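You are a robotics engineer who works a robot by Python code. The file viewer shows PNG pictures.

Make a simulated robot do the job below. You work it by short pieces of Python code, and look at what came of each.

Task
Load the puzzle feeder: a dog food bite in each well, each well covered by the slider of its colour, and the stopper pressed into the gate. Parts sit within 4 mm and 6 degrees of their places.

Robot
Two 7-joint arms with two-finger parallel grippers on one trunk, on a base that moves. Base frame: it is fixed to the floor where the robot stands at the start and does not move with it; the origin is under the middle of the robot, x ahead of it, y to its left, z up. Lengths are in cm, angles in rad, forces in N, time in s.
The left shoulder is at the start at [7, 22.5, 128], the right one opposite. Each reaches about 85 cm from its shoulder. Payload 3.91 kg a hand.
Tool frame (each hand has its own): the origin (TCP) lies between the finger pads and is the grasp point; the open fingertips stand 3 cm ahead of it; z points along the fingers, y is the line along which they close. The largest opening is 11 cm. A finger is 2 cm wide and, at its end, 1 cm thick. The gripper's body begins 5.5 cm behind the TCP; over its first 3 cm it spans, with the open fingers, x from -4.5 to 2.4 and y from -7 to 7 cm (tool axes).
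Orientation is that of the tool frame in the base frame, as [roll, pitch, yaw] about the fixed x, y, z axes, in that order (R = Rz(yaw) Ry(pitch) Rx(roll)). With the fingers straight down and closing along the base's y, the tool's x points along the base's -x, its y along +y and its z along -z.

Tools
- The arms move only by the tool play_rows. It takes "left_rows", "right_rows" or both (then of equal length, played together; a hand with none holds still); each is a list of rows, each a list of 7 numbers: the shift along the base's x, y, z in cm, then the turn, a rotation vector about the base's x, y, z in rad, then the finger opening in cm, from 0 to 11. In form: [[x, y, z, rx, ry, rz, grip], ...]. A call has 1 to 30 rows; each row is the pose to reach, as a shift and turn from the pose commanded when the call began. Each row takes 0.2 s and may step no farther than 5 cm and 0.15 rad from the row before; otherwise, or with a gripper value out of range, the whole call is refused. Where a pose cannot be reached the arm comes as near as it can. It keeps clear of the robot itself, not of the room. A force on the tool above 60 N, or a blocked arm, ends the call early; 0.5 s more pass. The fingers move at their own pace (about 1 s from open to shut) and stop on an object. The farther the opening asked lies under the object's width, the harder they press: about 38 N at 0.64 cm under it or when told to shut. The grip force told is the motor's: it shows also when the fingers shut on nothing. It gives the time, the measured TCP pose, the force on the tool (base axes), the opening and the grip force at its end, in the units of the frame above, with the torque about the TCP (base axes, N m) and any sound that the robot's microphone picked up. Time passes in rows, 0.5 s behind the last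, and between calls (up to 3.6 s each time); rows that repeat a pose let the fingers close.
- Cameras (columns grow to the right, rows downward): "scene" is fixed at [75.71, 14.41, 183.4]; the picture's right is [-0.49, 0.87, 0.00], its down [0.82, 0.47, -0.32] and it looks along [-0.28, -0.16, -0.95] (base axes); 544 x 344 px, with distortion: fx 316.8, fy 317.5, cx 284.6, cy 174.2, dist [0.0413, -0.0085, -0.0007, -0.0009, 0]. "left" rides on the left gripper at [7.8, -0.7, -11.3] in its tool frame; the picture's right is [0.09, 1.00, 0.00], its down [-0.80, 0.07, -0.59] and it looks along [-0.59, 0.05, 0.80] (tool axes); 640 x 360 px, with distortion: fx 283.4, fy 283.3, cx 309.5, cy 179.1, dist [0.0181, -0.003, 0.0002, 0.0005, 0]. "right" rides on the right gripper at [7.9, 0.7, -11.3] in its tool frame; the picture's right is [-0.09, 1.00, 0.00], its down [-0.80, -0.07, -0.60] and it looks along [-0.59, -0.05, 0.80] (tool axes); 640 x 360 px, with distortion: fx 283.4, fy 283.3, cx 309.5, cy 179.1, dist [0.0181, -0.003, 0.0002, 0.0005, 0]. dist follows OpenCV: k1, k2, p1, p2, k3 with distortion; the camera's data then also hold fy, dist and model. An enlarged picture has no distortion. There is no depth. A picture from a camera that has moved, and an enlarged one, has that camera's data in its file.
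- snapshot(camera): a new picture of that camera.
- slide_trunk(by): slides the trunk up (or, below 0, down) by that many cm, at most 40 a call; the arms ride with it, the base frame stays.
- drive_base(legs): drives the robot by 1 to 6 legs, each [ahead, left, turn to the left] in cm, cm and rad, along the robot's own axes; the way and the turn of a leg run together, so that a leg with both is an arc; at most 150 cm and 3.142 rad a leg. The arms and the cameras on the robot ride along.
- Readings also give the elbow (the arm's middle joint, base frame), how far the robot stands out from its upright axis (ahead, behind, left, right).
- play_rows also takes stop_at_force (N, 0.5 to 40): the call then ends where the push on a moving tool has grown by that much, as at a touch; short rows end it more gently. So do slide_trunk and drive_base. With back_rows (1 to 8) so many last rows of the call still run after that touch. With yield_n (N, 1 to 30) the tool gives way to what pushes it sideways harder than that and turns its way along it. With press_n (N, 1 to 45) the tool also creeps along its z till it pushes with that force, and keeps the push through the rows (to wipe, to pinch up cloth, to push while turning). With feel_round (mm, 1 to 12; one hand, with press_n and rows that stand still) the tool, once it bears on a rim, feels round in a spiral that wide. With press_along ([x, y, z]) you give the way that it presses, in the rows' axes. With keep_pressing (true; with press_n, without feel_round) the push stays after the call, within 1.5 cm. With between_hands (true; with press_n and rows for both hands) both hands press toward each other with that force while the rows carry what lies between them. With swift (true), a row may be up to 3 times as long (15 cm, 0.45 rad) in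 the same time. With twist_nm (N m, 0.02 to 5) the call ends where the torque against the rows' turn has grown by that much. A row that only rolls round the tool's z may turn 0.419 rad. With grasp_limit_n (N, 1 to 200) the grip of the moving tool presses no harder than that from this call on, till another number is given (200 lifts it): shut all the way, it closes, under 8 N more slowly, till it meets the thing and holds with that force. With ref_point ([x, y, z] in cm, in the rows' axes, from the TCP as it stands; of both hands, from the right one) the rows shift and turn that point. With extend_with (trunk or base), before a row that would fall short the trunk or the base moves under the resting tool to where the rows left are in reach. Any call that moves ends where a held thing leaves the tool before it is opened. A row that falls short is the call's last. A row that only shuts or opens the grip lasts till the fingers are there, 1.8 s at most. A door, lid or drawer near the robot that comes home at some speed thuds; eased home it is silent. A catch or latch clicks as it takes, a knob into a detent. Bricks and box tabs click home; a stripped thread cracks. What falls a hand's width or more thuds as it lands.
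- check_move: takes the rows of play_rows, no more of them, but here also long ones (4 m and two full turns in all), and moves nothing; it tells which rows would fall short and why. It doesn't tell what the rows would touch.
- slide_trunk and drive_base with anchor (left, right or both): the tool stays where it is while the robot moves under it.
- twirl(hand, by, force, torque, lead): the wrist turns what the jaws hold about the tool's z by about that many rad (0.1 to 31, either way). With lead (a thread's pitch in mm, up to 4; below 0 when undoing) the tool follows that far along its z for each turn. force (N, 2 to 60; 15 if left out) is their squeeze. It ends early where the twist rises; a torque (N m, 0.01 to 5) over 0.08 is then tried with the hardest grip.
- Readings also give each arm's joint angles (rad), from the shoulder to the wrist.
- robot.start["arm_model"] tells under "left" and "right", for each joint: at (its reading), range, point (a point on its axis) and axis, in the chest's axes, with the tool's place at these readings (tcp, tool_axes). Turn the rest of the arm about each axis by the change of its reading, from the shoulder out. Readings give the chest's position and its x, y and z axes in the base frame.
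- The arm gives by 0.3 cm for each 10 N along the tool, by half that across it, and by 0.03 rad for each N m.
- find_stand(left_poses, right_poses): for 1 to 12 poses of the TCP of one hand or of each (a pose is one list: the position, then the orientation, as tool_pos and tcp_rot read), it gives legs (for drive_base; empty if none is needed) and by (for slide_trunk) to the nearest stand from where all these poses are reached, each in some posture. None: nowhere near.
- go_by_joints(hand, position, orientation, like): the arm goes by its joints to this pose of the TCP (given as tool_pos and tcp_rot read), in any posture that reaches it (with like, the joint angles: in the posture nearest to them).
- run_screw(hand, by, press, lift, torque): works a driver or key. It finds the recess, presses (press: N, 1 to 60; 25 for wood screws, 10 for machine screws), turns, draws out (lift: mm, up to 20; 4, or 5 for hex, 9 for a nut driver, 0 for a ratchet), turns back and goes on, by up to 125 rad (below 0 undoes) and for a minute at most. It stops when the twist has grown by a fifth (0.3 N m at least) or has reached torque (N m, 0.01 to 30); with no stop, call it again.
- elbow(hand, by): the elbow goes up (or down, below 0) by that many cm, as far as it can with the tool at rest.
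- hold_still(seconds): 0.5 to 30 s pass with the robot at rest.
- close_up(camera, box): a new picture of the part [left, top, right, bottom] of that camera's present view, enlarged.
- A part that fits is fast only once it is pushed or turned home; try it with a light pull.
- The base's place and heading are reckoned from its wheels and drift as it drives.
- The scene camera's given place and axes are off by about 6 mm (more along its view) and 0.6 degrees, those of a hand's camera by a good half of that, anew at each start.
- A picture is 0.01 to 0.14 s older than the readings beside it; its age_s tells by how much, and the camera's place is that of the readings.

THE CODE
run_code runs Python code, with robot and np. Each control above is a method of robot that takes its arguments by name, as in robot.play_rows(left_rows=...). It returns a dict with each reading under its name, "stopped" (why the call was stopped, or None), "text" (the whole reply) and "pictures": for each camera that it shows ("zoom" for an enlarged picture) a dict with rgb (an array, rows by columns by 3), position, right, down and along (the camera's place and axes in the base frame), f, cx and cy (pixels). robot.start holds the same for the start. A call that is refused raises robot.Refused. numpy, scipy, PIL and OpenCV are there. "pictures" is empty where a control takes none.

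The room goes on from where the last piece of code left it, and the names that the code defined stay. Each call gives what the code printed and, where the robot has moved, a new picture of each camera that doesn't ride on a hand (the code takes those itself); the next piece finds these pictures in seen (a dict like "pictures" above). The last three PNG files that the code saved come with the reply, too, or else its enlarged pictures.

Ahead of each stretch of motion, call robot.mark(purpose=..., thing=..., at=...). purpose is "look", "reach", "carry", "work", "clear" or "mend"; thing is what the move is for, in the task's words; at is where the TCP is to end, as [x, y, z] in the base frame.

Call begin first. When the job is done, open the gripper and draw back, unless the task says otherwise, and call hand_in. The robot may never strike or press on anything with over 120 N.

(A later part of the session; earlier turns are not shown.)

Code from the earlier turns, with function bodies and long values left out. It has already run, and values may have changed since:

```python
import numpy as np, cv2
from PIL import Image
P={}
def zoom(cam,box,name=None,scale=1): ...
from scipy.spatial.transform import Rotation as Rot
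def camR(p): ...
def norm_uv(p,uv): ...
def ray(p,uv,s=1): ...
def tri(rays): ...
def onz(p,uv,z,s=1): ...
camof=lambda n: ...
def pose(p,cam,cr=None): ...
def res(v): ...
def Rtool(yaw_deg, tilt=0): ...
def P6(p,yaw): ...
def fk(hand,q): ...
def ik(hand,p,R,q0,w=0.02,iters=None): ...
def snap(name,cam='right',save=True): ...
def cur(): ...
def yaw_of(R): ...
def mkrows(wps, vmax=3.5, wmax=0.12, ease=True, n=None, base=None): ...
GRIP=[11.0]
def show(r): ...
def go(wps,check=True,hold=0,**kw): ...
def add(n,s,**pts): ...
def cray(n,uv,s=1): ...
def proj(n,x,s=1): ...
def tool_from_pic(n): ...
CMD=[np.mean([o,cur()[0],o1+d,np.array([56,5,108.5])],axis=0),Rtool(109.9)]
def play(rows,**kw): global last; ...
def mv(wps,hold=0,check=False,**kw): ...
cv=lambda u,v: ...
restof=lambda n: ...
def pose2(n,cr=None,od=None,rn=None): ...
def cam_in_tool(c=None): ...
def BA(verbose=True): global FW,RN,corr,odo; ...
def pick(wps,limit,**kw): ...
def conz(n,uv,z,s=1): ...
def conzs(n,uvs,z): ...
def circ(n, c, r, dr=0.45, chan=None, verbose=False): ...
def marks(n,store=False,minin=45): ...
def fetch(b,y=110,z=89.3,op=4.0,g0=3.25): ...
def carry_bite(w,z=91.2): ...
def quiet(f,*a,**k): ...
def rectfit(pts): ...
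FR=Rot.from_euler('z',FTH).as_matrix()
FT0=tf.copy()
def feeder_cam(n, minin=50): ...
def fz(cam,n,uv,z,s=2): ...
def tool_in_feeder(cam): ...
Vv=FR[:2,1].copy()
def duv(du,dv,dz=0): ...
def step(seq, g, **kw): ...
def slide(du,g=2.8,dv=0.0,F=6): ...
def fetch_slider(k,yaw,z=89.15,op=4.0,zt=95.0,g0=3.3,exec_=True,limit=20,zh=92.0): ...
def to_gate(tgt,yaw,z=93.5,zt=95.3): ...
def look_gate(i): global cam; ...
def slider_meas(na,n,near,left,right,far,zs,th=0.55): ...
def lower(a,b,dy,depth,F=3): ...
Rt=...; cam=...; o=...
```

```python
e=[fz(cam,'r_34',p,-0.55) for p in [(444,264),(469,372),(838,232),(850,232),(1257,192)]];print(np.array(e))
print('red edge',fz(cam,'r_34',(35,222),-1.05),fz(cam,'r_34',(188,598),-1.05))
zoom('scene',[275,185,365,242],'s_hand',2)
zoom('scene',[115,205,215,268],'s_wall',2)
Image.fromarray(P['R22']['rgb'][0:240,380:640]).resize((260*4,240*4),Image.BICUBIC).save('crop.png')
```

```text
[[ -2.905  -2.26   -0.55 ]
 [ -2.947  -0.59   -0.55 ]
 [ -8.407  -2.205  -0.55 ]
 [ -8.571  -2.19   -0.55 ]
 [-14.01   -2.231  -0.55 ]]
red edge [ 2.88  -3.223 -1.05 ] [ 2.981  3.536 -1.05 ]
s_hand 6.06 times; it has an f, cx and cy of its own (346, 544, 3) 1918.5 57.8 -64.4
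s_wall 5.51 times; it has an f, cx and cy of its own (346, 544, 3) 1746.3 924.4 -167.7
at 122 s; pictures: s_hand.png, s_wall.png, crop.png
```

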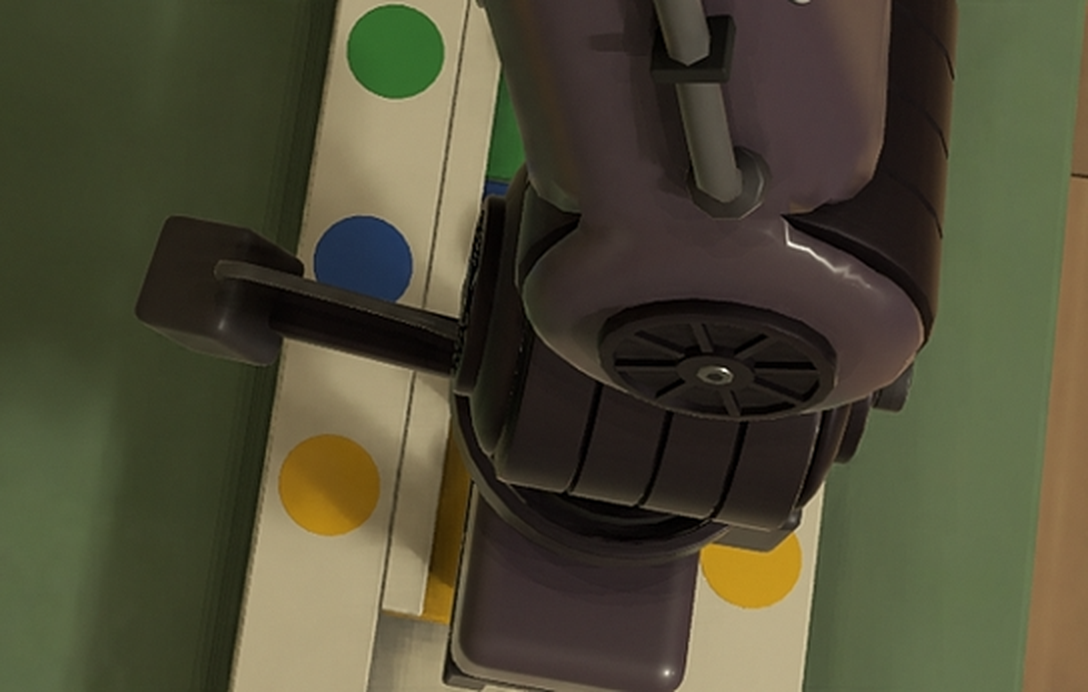

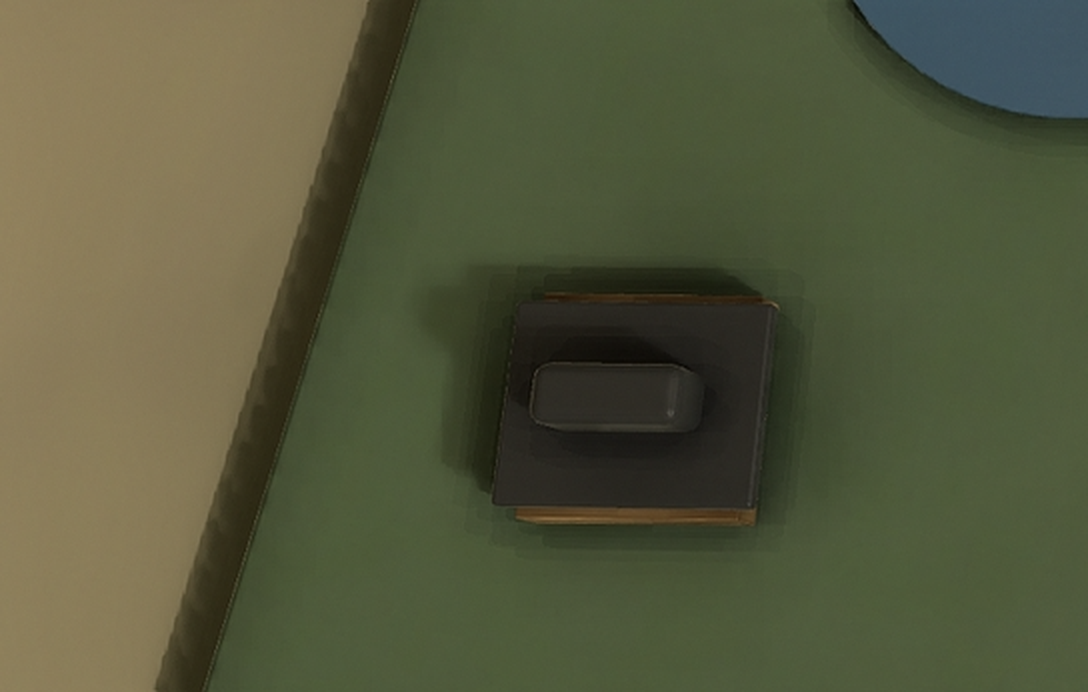

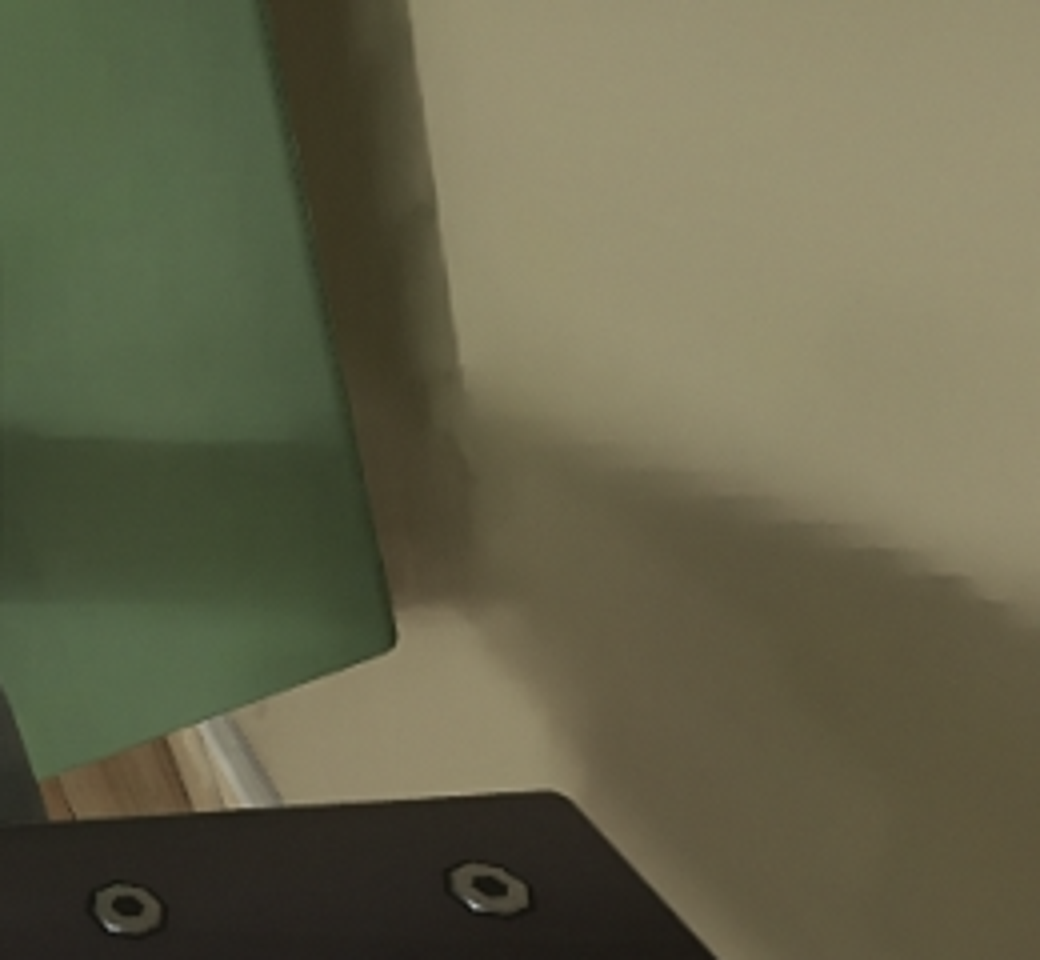

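```python
p,R=cur()
for z in (103.5,104.5,105.5):
    print(z,[R.inv().apply(conz('s_hand',uv,z,2)-p).round(2) for uv in [(135,315),(170,217),(265,365),(303,268)]])
tv=lambda x:float((np.array(x)[:2]-FT0[:2])@Vv)
print('table edge v',[tv(conz('s_wall',uv,85.05,2)) for uv in [(419,0),(207,690)]])
print('shadow edge v',[[round(tv(conz('s_wall',uv,z,2)),2) for uv in [(372,0),(156,685)]] for z in (85,83,81,79)])
cr_=lambda u,v:((u+.5)/4-.5+380,(v+.5)/4-.5)
print('shadow edge R22',[[round(tv(conz('R22',cr_(*uv),z)),2) for uv in [(410,0),(462,380)]] for z in (85,83,81,79)])
print('skirting top',[[round(tv(conz('r_22',uv,z,2)),2) for uv in [(1150,556),(1203,654)]] for z in (0,6,10,14)],[[round(tv(conz('R16',uv,z)),2) for uv in [(508,120),(620,225)]] for z in (0,6,10,14)])
zS=87.1
sc=[conz('s_stop2',uv,zS,2) for uv in [(378,182),(783,186),(750,507),(338,502)]];print(np.array(sc),rectfit(sc))
SC=np.mean(sc,axis=0);print(SC,'v',tv(SC))
for z in (88.5,89,89.5,90):
    hc=[conz('s_stop2',uv,z,2) for uv in [(405,279),(632,281),(624,375),(396,373)]];print(z,rectfit(hc))
```

```text
103.5 [array([ 10.13,   0.37, -11.16]), array([  9.75,   2.59, -11.16]), array([  7.26,  -0.21, -11.16]), array([  6.79,   1.98, -11.16])]
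104.5 [array([ 10.1 ,   0.16, -12.16]), array([  9.73,   2.35, -12.16]), array([  7.27,  -0.41, -12.16]), array([  6.81,   1.75, -12.16])]
105.5 [array([ 10.08,  -0.05, -13.16]), array([  9.71,   2.11, -13.16]), array([  7.28,  -0.61, -13.16]), array([  6.83,   1.52, -13.16])]
table edge v [-51.87469176667133, -51.893078584833106]
shadow edge v [[-53.22, -53.31], [-54.13, -54.22], [-55.05, -55.14], [-55.96, -56.05]]
shadow edge R22 [[-53.27, -53.25], [-54.1, -54.07], [-54.92, -54.89], [-55.74, -55.7]]
skirting top [[-61.36, -63.32], [-60.5, -62.34], [-59.92, -61.69], [-59.35, -61.04]] [[-71.9, -110.4], [-69.51, -105.78], [-67.92, -102.71], [-66.34, -99.63]]
[[ 81.739 -22.917  87.1  ]
 [ 78.281 -16.821  87.1  ]
 [ 82.993 -14.131  87.1  ]
 [ 86.434 -20.23   87.1  ]] (array([ 82.362, -18.525]), array([7.009, 5.426, 7.004, 5.409]), array([ 119.57,   29.72,  -60.57, -150.22]))
[ 82.362 -18.525  87.1  ] v -41.92576050980342
88.5 (array([ 82.457, -18.901]), array([3.849, 1.569, 3.846, 1.569]), array([ 119.63,   31.21,  -60.37, -148.66]))
89 (array([ 82.421, -18.723]), array([3.829, 1.561, 3.825, 1.561]), array([ 119.63,   31.21,  -60.37, -148.66]))
89.5 (array([ 82.385, -18.546]), array([3.809, 1.552, 3.805, 1.552]), array([ 119.63,   31.21,  -60.37, -148.66]))
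90 (array([ 82.349, -18.368]), array([3.788, 1.544, 3.785, 1.544]), array([ 119.63,   31.21,  -60.37, -148.66]))
at 122 s; pictures: none, as the robot has not moved
```

```python
robot.mark(purpose='reach',thing='stopper',at=[82.37,-18.52,90.35])
p=CMD[0].copy(); b=np.array([82.5,-18.4]); d=b-p[:2]; d/=np.linalg.norm(d); y0=yaw_of(CMD[1])
wps=[([p[0],p[1],p[2]+2.2],y0,3.3),(list(p[:2]+2.0*d)+[95.6],y0+0.4,3.6),(list(b-4*d)+[95.0],119,3.6),(list(b)+[93.4],119.4,3.6)]
rows=[[0,0,0.1,0,0,0,3.3]]+mkrows(wps,base=(CMD[0],CMD[1]))
c=robot.check_move(right_rows=rows)['text'];print(len(rows),c)
if c.startswith('every row is in reach'):
    play(rows)
    snap('R35')
    zoom('right',[210,30,430,195],'r_35',2)
```

```text
18 every row is in reach
t 126.0 pos [ 82.25 -18.37  93.36] yaw 119.61 tilt [-0.39  0.04] F [-0.3, 0.0, -0.3] T [0.03, -0.01, 0.0] w 3.63 gf 0.1 stop None
   q [0.084, 1.834, -1.805, 0.963, 0.223, 0.864, 0.934] elbow [55.07, -9.27, 133.88] chest [3.39, -2.71, 128.09]
   > right joints allow a turn about the tool's z of: [3.491, -4.712]
   cmd [ 82.5 -18.4  93.4] yaw 119.40 meas-cmd [-0.25  0.03 -0.04]
r_35 2.18 times; it has an f, cx and cy of its own (358, 640, 3) 617.5 297.3 323.6
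at 126 s; pictures: scene, R35.png, r_35.png
```

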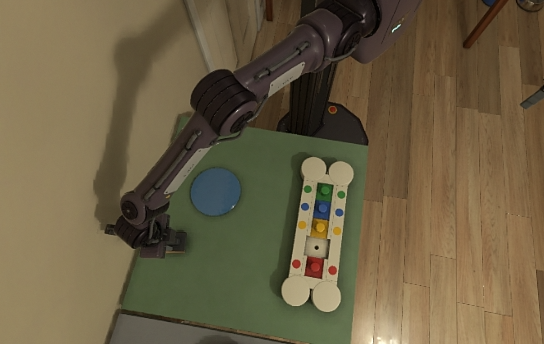

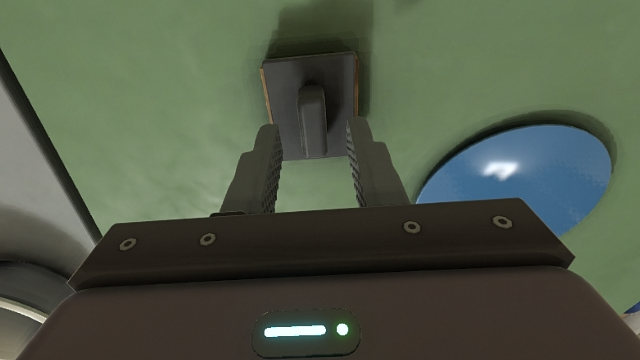

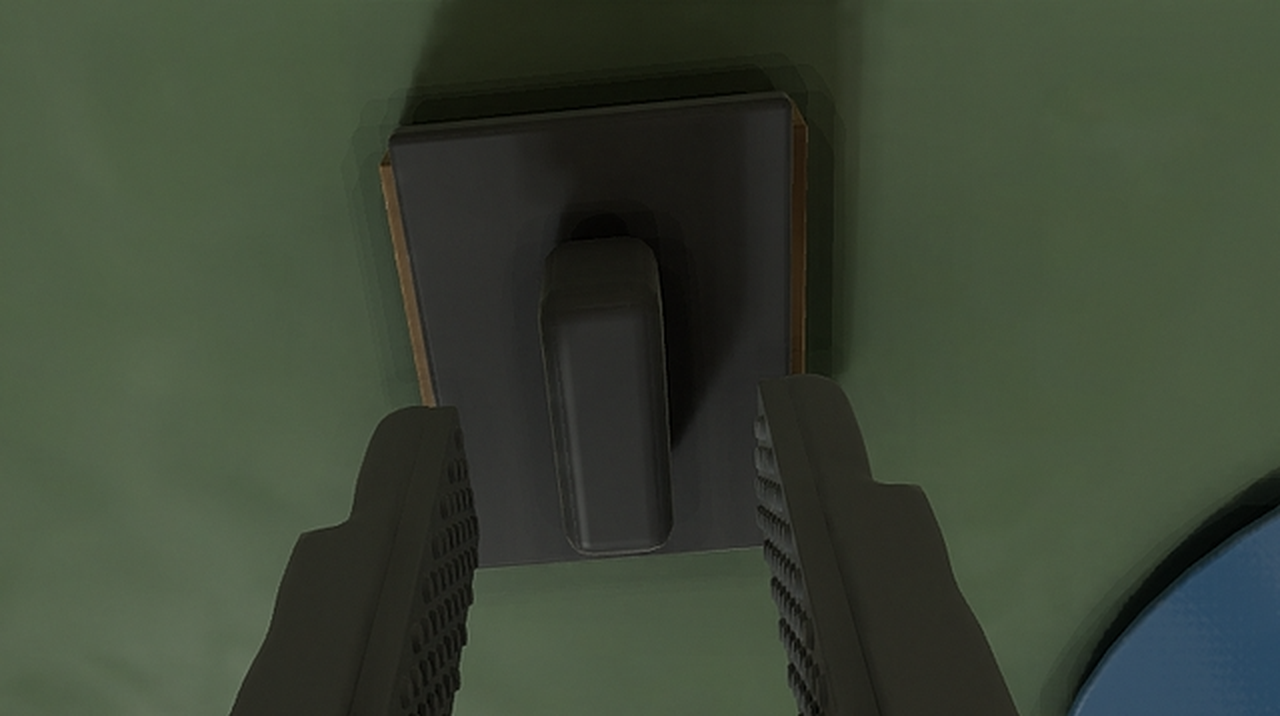

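```python
print(tri([cray('s_stop2',(378,182),2),cray('r_35',(794,98),2)]),tri([cray('s_stop2',(338,502),2),cray('r_35',(388,142),2)]))
o,Rt=tool_from_pic('R35');print('tool',o,yaw_of(Rot.from_matrix(Rt)))
for z in (86.9,87.0,87.1,87.2,87.3):
    T=lambda uv,zz=z:Rt.T@(conz('r_35',uv,zz,2)-o)
    L=[T((389,160)),T((436,400))];Rr=[T((793,115)),T((792,370))];N=[T((400,141)),T((785,99))];F=[T((482,567)),T((758,546))]
    print(z,'y',np.round([l[1] for l in L+Rr],3),'x',np.round([l[0] for l in N+F],3),'w %.2f l %.2f'%(np.mean([r[1] for r in Rr])-np.mean([l[1] for l in L]),np.mean([r[0] for r in N])-np.mean([l[0] for l in F])))
print('bottom edge',[(z,(Rt.T@(conz('r_35',(590,109),z,2)-o))[0].round(3)) for z in (86.0,86.2,86.4,86.6)])
```

```text
(array([ 81.655, -22.833,  87.413]), [0.07, 0.07]) (array([ 86.331, -20.135,  87.378]), [0.07, 0.07])
tool [ 82.214 -18.447  93.399] 119.58900658926908
86.9 y [-2.837 -2.797  2.743  2.739] x [ 3.383  3.439 -3.618 -3.629] w 5.56 l 7.03
87.0 y [-2.818 -2.778  2.731  2.726] x [ 3.407  3.462 -3.555 -3.566] w 5.53 l 6.99
87.1 y [-2.799 -2.759  2.719  2.714] x [ 3.43   3.485 -3.492 -3.503] w 5.50 l 6.96
87.2 y [-2.78  -2.74   2.706  2.702] x [ 3.454  3.509 -3.429 -3.44 ] w 5.46 l 6.92
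87.3 y [-2.761 -2.721  2.694  2.69 ] x [ 3.477  3.532 -3.366 -3.377] w 5.43 l 6.88
bottom edge [(86.0, np.float64(3.351)), (86.2, np.float64(3.397)), (86.4, np.float64(3.442)), (86.6, np.float64(3.487))]
at 126 s; pictures: none, as the robot has not moved
```

```python
pick([([82.5,-18.43,90.5],119.5,3.0)],200,vmax=1.1)
snap('R36',save=False)
zoom('right',[210,50,430,215],'r_36',2)
print(tool_from_pic('R36')[0])
```

```text
t 128.0 pos [ 82.41 -18.3   90.49] yaw 119.61 tilt [-0.29  0.1 ] F [-0.1, 0.7, -0.1] T [0.01, 0.0, 0.01] w 1.47 gf 37.9 stop None
   q [0.129, 1.756, -1.859, 0.899, 0.237, 0.846, 0.951] elbow [55.11, -9.5, 131.92] chest [3.4, -2.72, 128.09]
   > right joints allow a turn about the tool's z of: [3.316, -4.538]
   cmd [ 82.5  -18.43  90.5 ] yaw 119.50 meas-cmd [-0.09  0.13 -0.01]
r_36 2.18 times; it has an f, cx and cy of its own (358, 640, 3) 616.9 297.4 280.1
[ 82.33  -18.609  90.409]
at 128 s; pictures: scene, r_36.png
```

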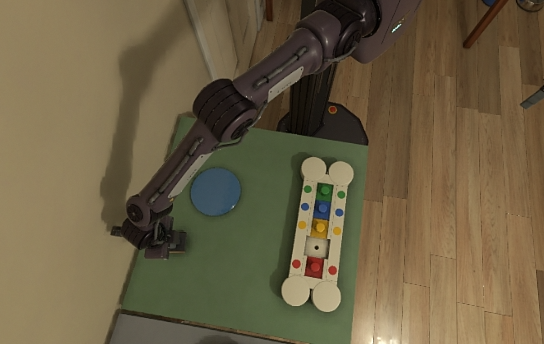

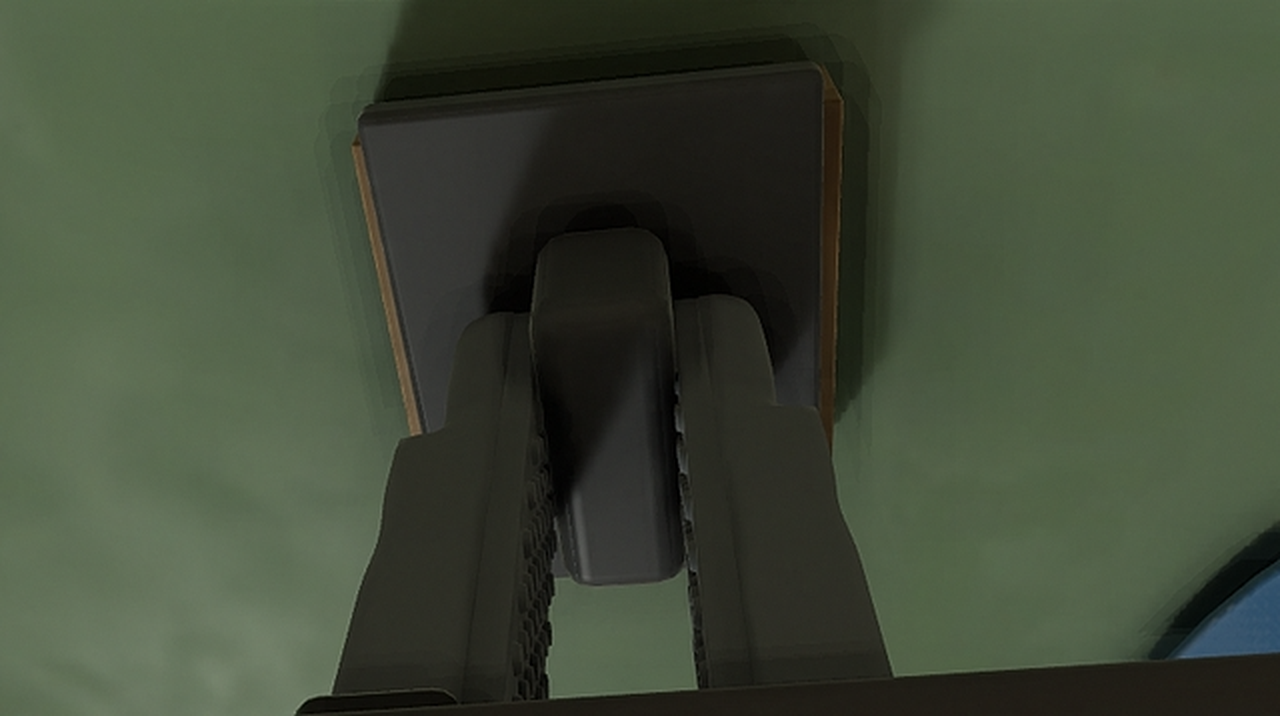

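```python
robot.mark(purpose='carry',thing='stopper',at=[62.78,18.95,91.9])
p=CMD[0].copy(); b=np.array([62.93,19.02]); d=b-p[:2]; d/=np.linalg.norm(d); y0=yaw_of(CMD[1])
wps=[([p[0],p[1],p[2]+2.6],y0,0),(list(p[:2]+3.0*d)+[95.6],y0-0.5,0),(list(b-3*d)+[96.4],110.8,0),(list(b)+[95.0],110.25,0)]
rows=[[0,0,0.5,0,0,0,0],[0,0,1.4,0,0,0,0]]+mkrows(wps,base=(CMD[0],CMD[1])); 
rows=rows[:2]+[r_ for r_ in rows[2:] if r_[2]>1.8]
e=np.array(rows[-1]); rows+=[list(e+[0,0,dz,0,0,0,0]) for dz in (-0.55,-0.9,-1.05)]
print(np.array(rows)[:5])
c=robot.check_move(right_rows=rows)['text'];print(len(rows),c)
if c.startswith('every row is in reach'):
    play(rows)
    look_gate(37)
```

```text
[[ 0.     0.     0.5    0.     0.     0.     0.   ]
 [ 0.     0.     1.4    0.     0.     0.     0.   ]
 [-0.15   0.288  3.429  0.     0.    -0.001  0.   ]
 [-1.161  2.222  4.998  0.     0.    -0.007  0.   ]
 [-2.244  4.294  5.216  0.     0.    -0.015  0.   ]]
21 every row is in reach
t 132.6 pos [62.79 19.03 93.89] yaw 110.44 tilt [0.12 0.11] F [0.5, -0.4, 0.7] T [0.0, 0.01, -0.01] w 1.47 gf 38.2 stop None
   q [-0.503, 2.267, -0.469, 1.812, -0.417, 0.375, 1.489] elbow [52.06, 3.46, 143.36] chest [3.34, -2.63, 127.96]
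   > right joints allow a turn about the tool's z of: [1.745, -4.712]
   cmd [62.93 19.02 93.95] yaw 110.25 meas-cmd [-0.14  0.01 -0.06]
r_37 2.18 times; it has an f, cx and cy of its own (358, 640, 3) 616.9 297.4 280.1
r_37a 4.93 times; it has an f, cx and cy of its own (358, 640, 3) 1397.1 317.5 658.9
pnp ['rL', 'gR', 'bR', 'yR'] rms 0.62 [-0.153 -0.003  0.052  0.    -0.002 -0.001]
tool [0.045 0.084 4.752] 89.88948958844318 [0.238 0.279]
at 133 s; pictures: scene, r_37.png, r_37a.png
```

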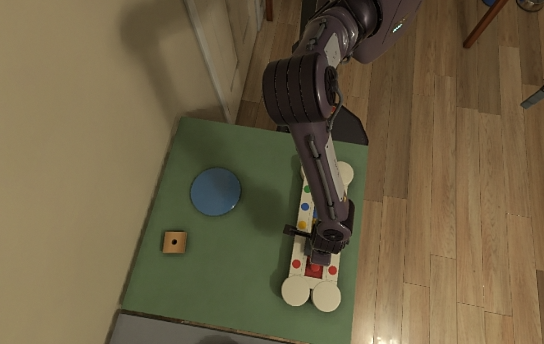

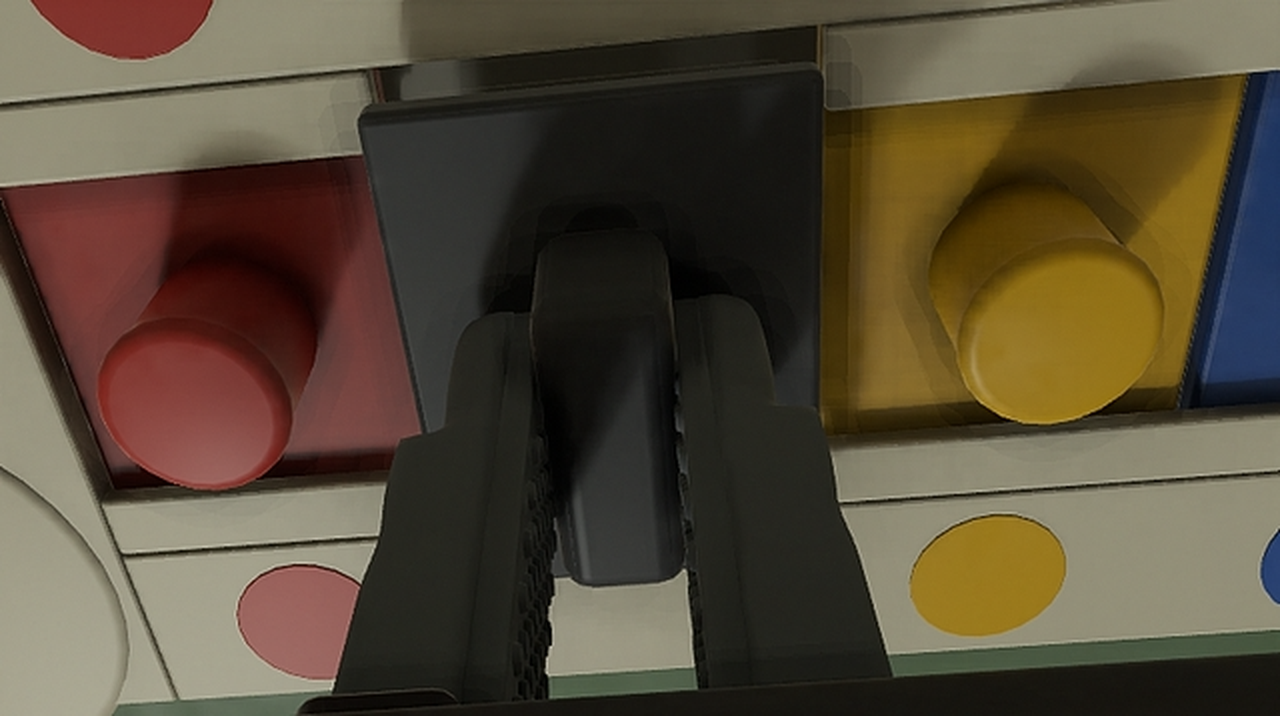

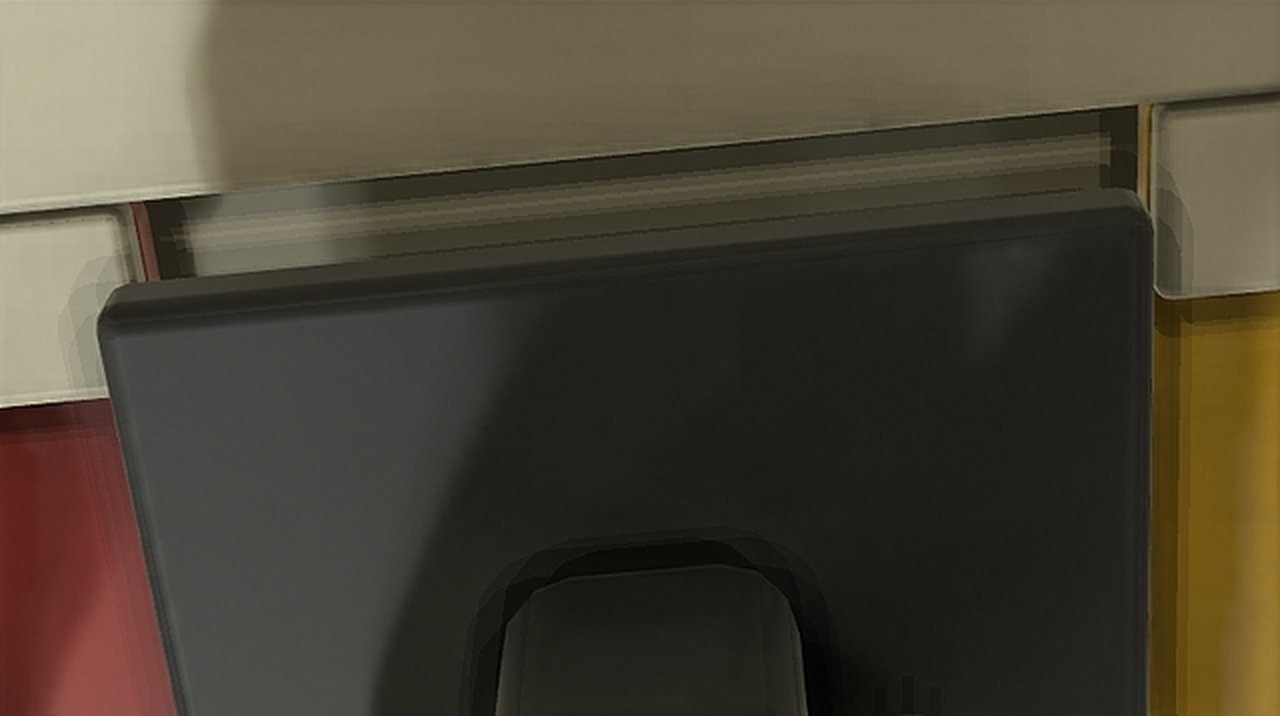

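```python
print('gate',fz(cam,'r_37a',(133,204),0),fz(cam,'r_37a',(1150,105),0),'red',fz(cam,'r_37a',(146,202),-1.05),'yellow',fz(cam,'r_37a',(1138,106),-1.05))
slider_meas('r_37a','r_37',[(135,284),(1112,188)],[(98,345),(175,710)],[(1153,245),(1149,710)],[(553,578),(566,577.2)],(1.35,1.45,1.55,1.65))
for z in (87.0,87.1,87.2,87.3,87.4):
    w1=np.linalg.norm(conz('r_35',(389,160),z,2)-conz('r_35',(793,120),z,2)); w2=np.linalg.norm(conz('r_36',(360,140),z,2)-conz('r_36',(822,93),z,2)); print(z,round(w1,3),round(w2,3))
zoom('scene',[150,222,200,262],'s_stand',1)
zoom('right',[275,160,355,205],'r_37b',2)
```

```text
gate [ 2.754 -3.551  0.   ] [-2.826 -3.554  0.   ] red [ 2.894 -3.293 -1.05 ] yellow [-2.905 -3.294 -1.05 ]
ztop 1.35  u 0.059 (w 5.483)  v 0.140 (l 6.986) near -3.353  yaw 0.11 [ 0.19 -0.52  0.21  0.4 ]
ztop 1.45  u 0.055 (w 5.446)  v 0.088 (l 6.938) near -3.380  yaw 0.11 [ 0.19 -0.52  0.21  0.4 ]
ztop 1.55  u 0.051 (w 5.409)  v 0.037 (l 6.889) near -3.408  yaw 0.11 [ 0.19 -0.52  0.21  0.4 ]
ztop 1.65  u 0.046 (w 5.372)  v -0.015 (l 6.841) near -3.435  yaw 0.11 [ 0.19 -0.52  0.21  0.4 ]
87.0 5.549 5.44
87.1 5.518 5.403
87.2 5.487 5.366
87.3 5.455 5.329
87.4 5.424 5.292
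s_stand 8.68 times; it has an f, cx and cy of its own (346, 544, 3) 2750.4 1215.7 -411.0
r_37b 7.96 times; it has an f, cx and cy of its own (358, 640, 3) 2255.0 276.3 152.1
at 133 s; pictures: s_stand.png, r_37b.png
```

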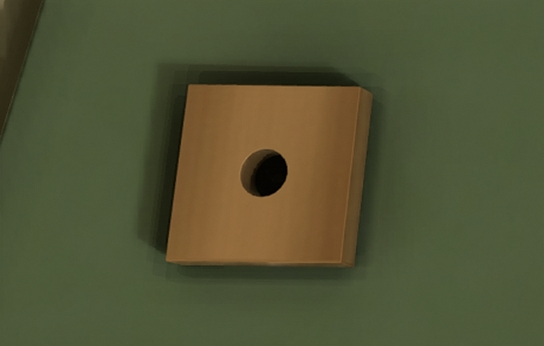

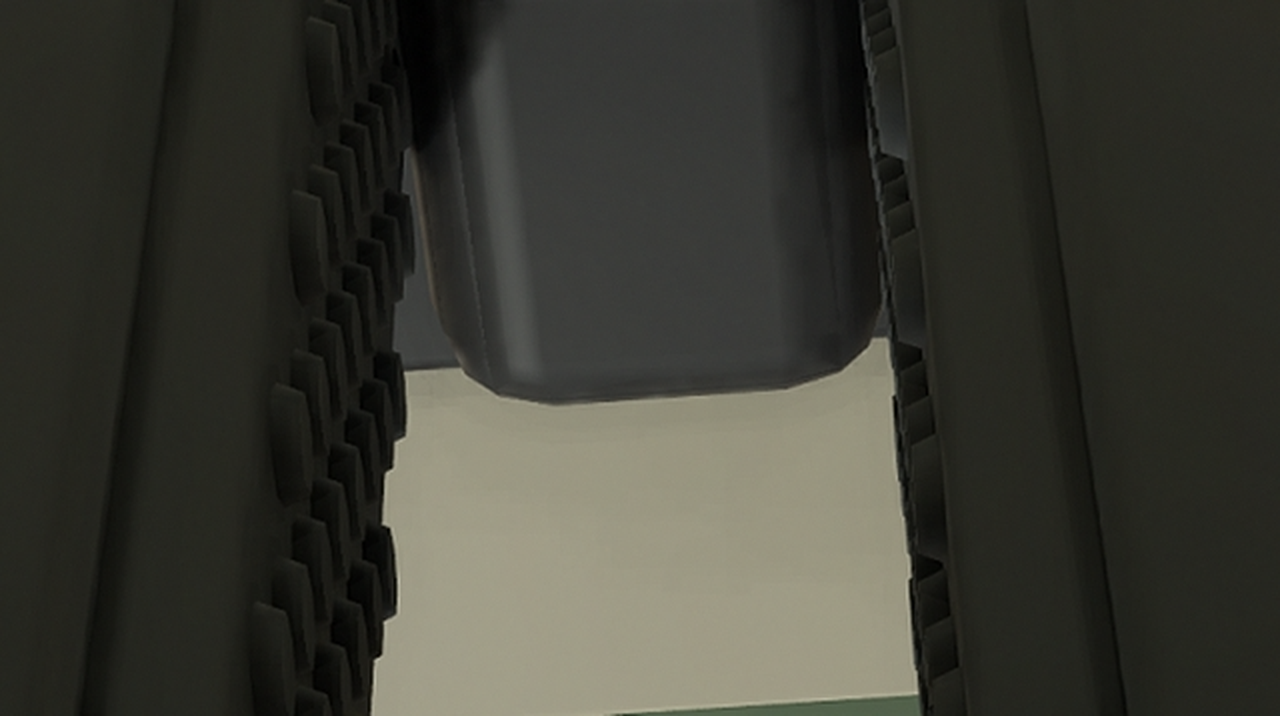

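```python
robot.mark(purpose='work',thing='stopper',at=[62.78,18.95,91.85])
lower(-0.06,-0.05,0,2.05,F=4)
look_gate(38)
```

```text
t 135.1 pos [62.79 19.03 91.82] yaw 110.27 tilt [0.11 0.29] F [3.3, 1.0, 0.2] T [0.0, 0.0, -0.01] w 1.47 gf 37.9 stop None
   q [-0.564, 2.229, -0.433, 1.787, -0.412, 0.34, 1.482] elbow [52.78, 3.66, 141.86] chest [3.38, -2.62, 127.96]
   > right joints allow a turn about the tool's z of: [1.92, -4.712]
   > heard: snap
   cmd [62.891 18.952 91.9  ] yaw 110.25 meas-cmd [-0.101  0.078 -0.08 ]
r_38 2.18 times; it has an f, cx and cy of its own (358, 640, 3) 616.9 297.4 280.1
r_38a 4.93 times; it has an f, cx and cy of its own (358, 640, 3) 1397.1 317.5 658.9
pnp ['rL', 'gR'] rms 0.02 [ 0.011  0.007 -0.073 -0.    -0.    -0.   ]
tool [-0.02   0.029  2.757] 89.9138650609662 [0.11  0.212]
at 135 s; pictures: scene, r_38.png, r_38a.png
```

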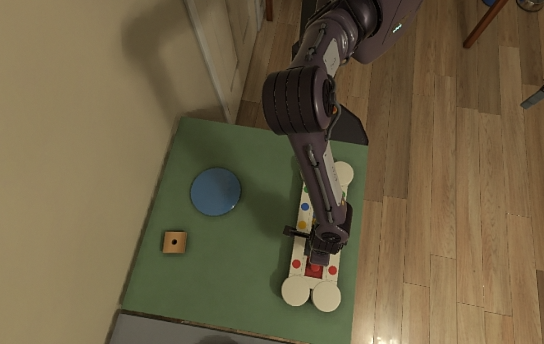

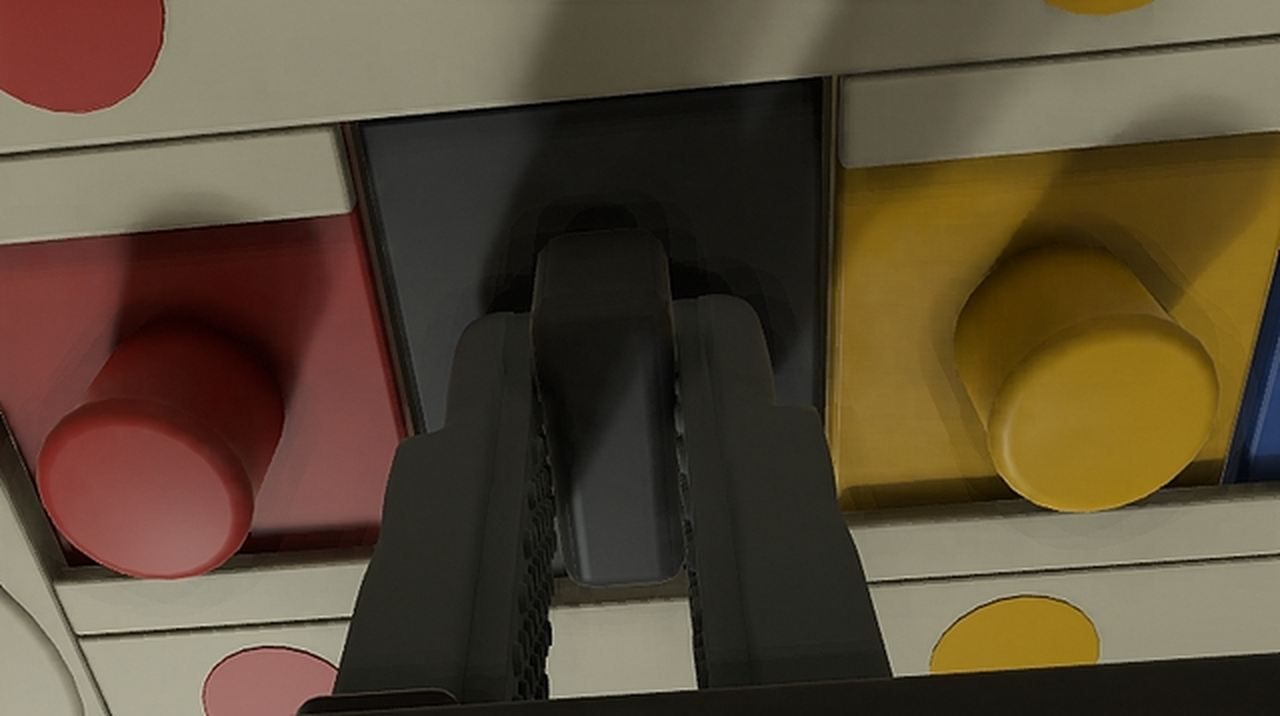

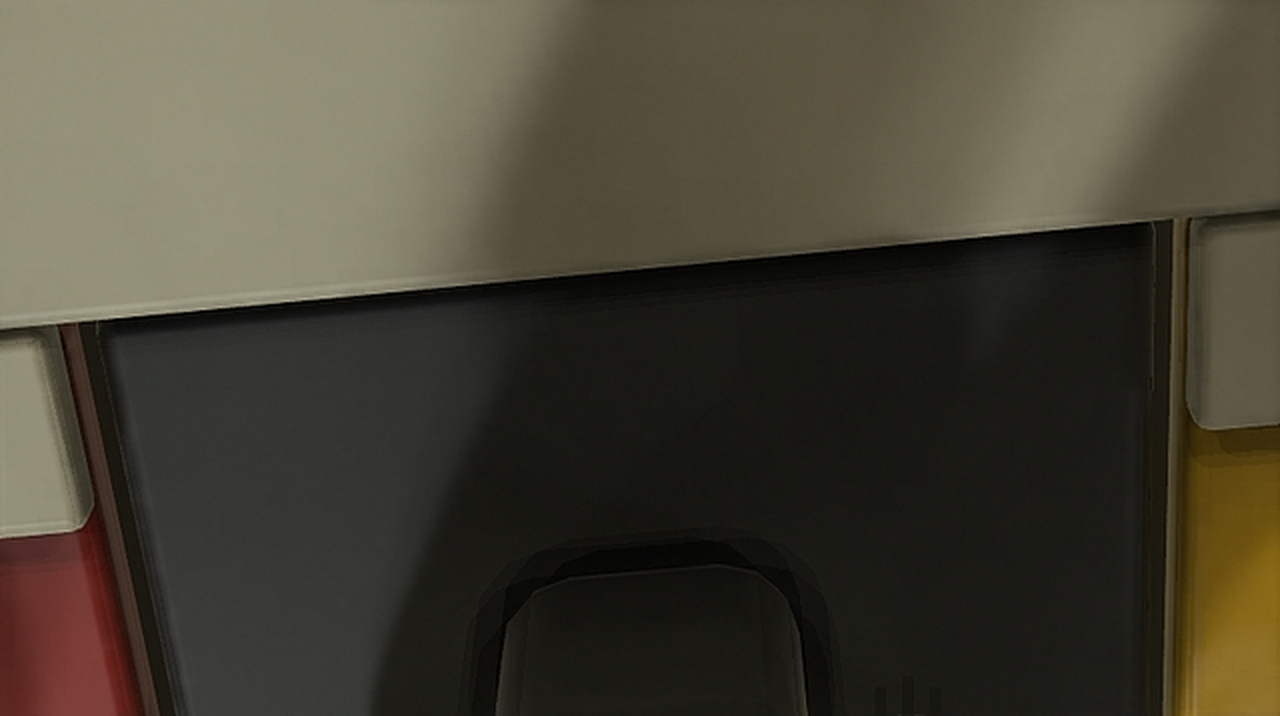

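```python
c0=CMD[0].copy()
rows,r=step([(0,0,-0.12*i,0) for i in range(1,8)],0,stop_at_force=20)
r=robot.snapshot(camera='right');P['R39']=r['pictures']['right']
zoom('right',[210,50,430,215],'r_39',1)
cam=feeder_cam('R39'); o,Rt=tool_in_feeder(cam); print('tool',o)
```

```text
CMD reset to reading
t 137.1 pos [62.79 19.03 91.82] yaw 110.39 tilt [-0.07  0.28] F [-1.0, 0.1, 3.4] T [0.05, 0.02, 0.0] w 1.47 gf 38.0 stop stopped in row 7 (right hand): the force on the tool changed by as much as was asked; the commanded pose now lies on the row's line, as far along as the tool got
   q [-0.567, 2.224, -0.428, 1.78, -0.417, 0.344, 1.477] elbow [52.72, 3.83, 141.93] chest [3.29, -2.68, 127.99]
   > right joints allow a turn about the tool's z of: [1.92, -4.712]
   > stopped in row 7 (right hand): the force on the tool changed by as much as was asked; the commanded pose now lies on the row's line, as far along as the tool got
   cmd [62.79 19.03 91.82] yaw 110.25 meas-cmd [0. 0. 0.]
r_39 2.18 times; it has an f, cx and cy of its own (358, 640, 3) 616.9 297.4 280.1
pnp ['rL', 'gR'] rms 0.02 [ 0.01   0.013 -0.073 -0.    -0.    -0.001]
tool [-0.016  0.029  2.757]
at 137 s; pictures: scene, r_39.png
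```

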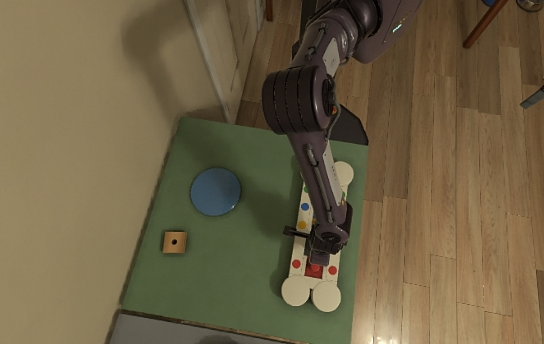

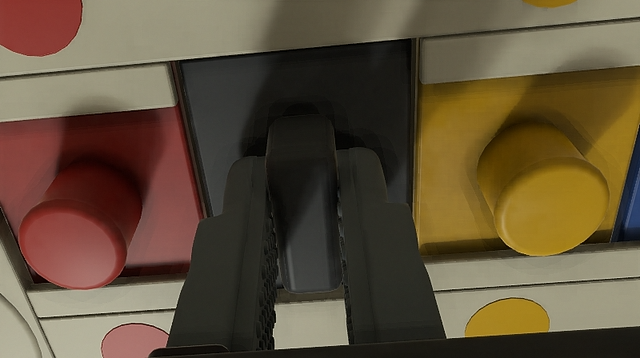

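```python
rows,r=step([(0,0,0.1,0),(0,0,0.2,0),(0,0,0.2,0),(0,0,0.2,0),(0,0,0.2,0)],0)
snap('R40',save=False)
cam=feeder_cam('R40'); o,Rt=tool_in_feeder(cam); print('tool',o)
zoom('right',[210,50,430,215],'r_40',1)
print(np.abs(P['r_40']['rgb'].astype(float)-P['r_39']['rgb']).mean())
```

```text
t 138.2 pos [62.79 19.03 91.82] yaw 110.39 tilt [-0.07  0.28] F [-1.1, -0.4, -1.9] T [0.04, 0.01, 0.04] w 1.47 gf 37.6 stop None
   q [-0.564, 2.224, -0.429, 1.784, -0.419, 0.342, 1.478] elbow [52.73, 3.51, 141.93] chest [3.31, -2.58, 127.98]
   > right joints allow a turn about the tool's z of: [1.92, -4.712]
   cmd [62.79 19.03 92.02] yaw 110.25 meas-cmd [ 0.   0.  -0.2]
pnp ['rL', 'gR'] rms 0.01 [ 0.017  0.009 -0.071 -0.    -0.    -0.   ]
tool [-0.013  0.03   2.756]
r_40 2.18 times; it has an f, cx and cy of its own (358, 640, 3) 616.9 297.4 280.1
1.758842527932961
at 138 s; pictures: scene, r_40.png
```

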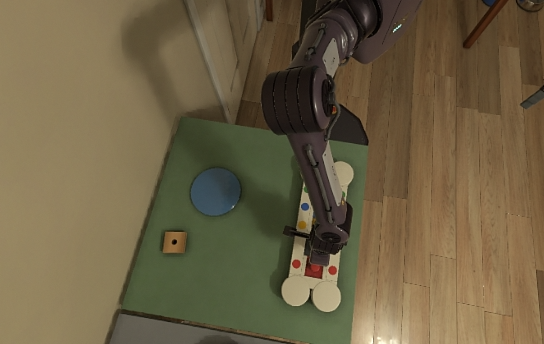

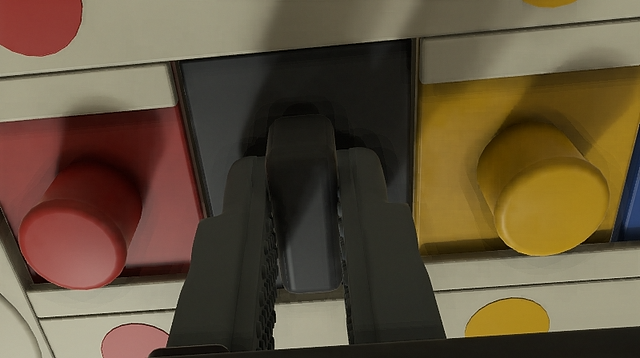

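```python
robot.mark(purpose='clear',thing='stopper',at=[62,0,107])
p=CMD[0].copy()
rows=[[0,0,-0.1,0,0,0,3.0]]*2
GRIP[0]=3.0
rows+=mkrows([([p[0],p[1],95.5],110.25,3.0),([62.6,14,101.5],110.25,5),([62,0,107],110.25,8)],base=(CMD[0],CMD[1]))
c=robot.check_move(right_rows=rows)['text'];print(len(rows),c)
if c.startswith('every row is in reach'):
    play(rows)
    zoom('scene',[270,172,370,235],'s_e1',2)
    zoom('scene',[268,222,368,285],'s_e2',2)
    snap('R41')
```

```text
12 every row is in reach
t 141.1 pos [ 61.97  -0.26 107.01] yaw 110.38 tilt [0.04 0.32] F [0.6, 0.8, -0.1] T [-0.01, 0.0, -0.01] w 7.99 gf 0.1 stop None
   q [0.613, 2.508, -1.194, 2.11, -0.911, 0.459, 0.897] elbow [42.51, -18.11, 147.11] chest [3.21, -2.7, 128.12]
   > right joints allow a turn about the tool's z of: [2.269, -3.84]
   cmd [ 62.  -0. 107.] yaw 110.25 meas-cmd [-0.03 -0.26  0.01]
s_e1 5.45 times; it has an f, cx and cy of its own (346, 544, 3) 1725.4 79.6 13.7
s_e2 5.45 times; it has an f, cx and cy of its own (346, 544, 3) 1726.8 90.4 -257.0
at 141 s; pictures: scene, s_e1.png, s_e2.png, R41.png
```

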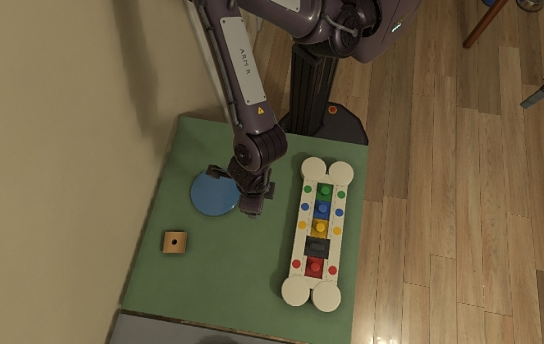

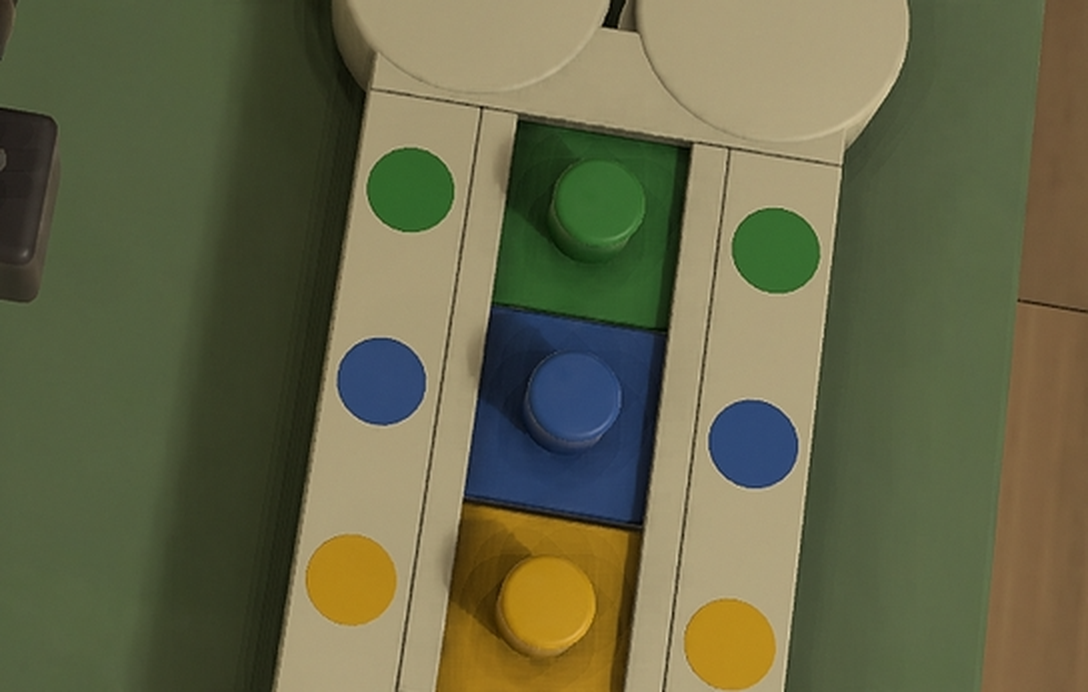

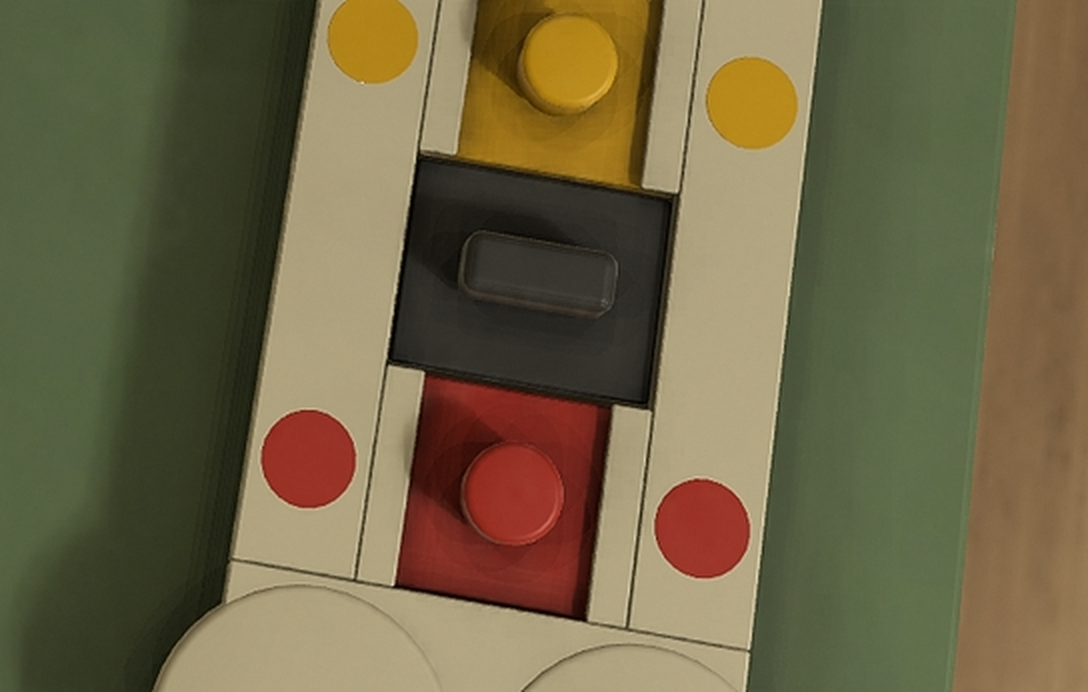

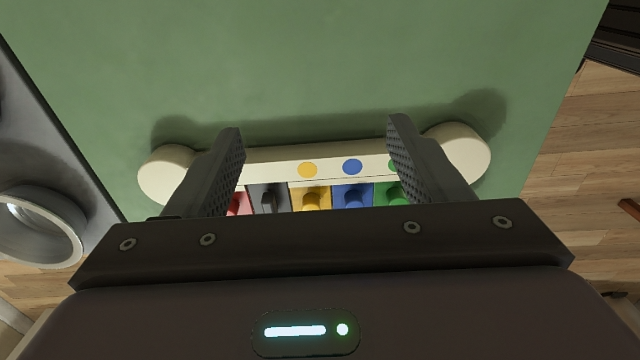

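```python
F=lambda n,uv,z:(FR.T@(conz(n,uv,FT0[2]+z,2)-FT0)).round(2)
for nm,n,k,dl,dr in [('green','s_e1',(599,204),(410,189),(776,250)),('blue','s_e1',(575,395),(381,381),(753,444)),('yellow','s_e1',(547,602),(351,579),(730,644)),('red','s_e2',(513,493),(308,458),(702,528))]:
    print(nm,'knob',F(n,k,1.7),'dots',F(n,dl,0),F(n,dr,0))
c=[F('s_e2',uv,-0.5) for uv in [(420,157),(671,199),(646,402),(393,360)]];print('stopper',rectfit(c))
```

```text
green knob [-16.8   -0.02   1.7 ] dots [-16.83  -5.21   0.  ] [-16.81   5.22   0.  ]
blue knob [-11.32   0.02   1.7 ] dots [-11.21  -5.2    0.  ] [-11.19   5.21   0.  ]
yellow knob [-5.6   0.01  1.7 ] dots [-5.62 -5.2   0.  ] [-5.6   5.22  0.  ]
red knob [5.66 0.06 1.7 ] dots [ 5.59 -5.22  0.  ] [5.61 5.21 0.  ]
stopper (array([-0.033,  0.018]), array([6.86, 5.39, 6.79, 5.42]), array([  90.25,    0.  ,  -89.49, -179.26]))
at 141 s; pictures: none, as the robot has not moved
```

Request:
hand_in()

```text
Handed in.
```

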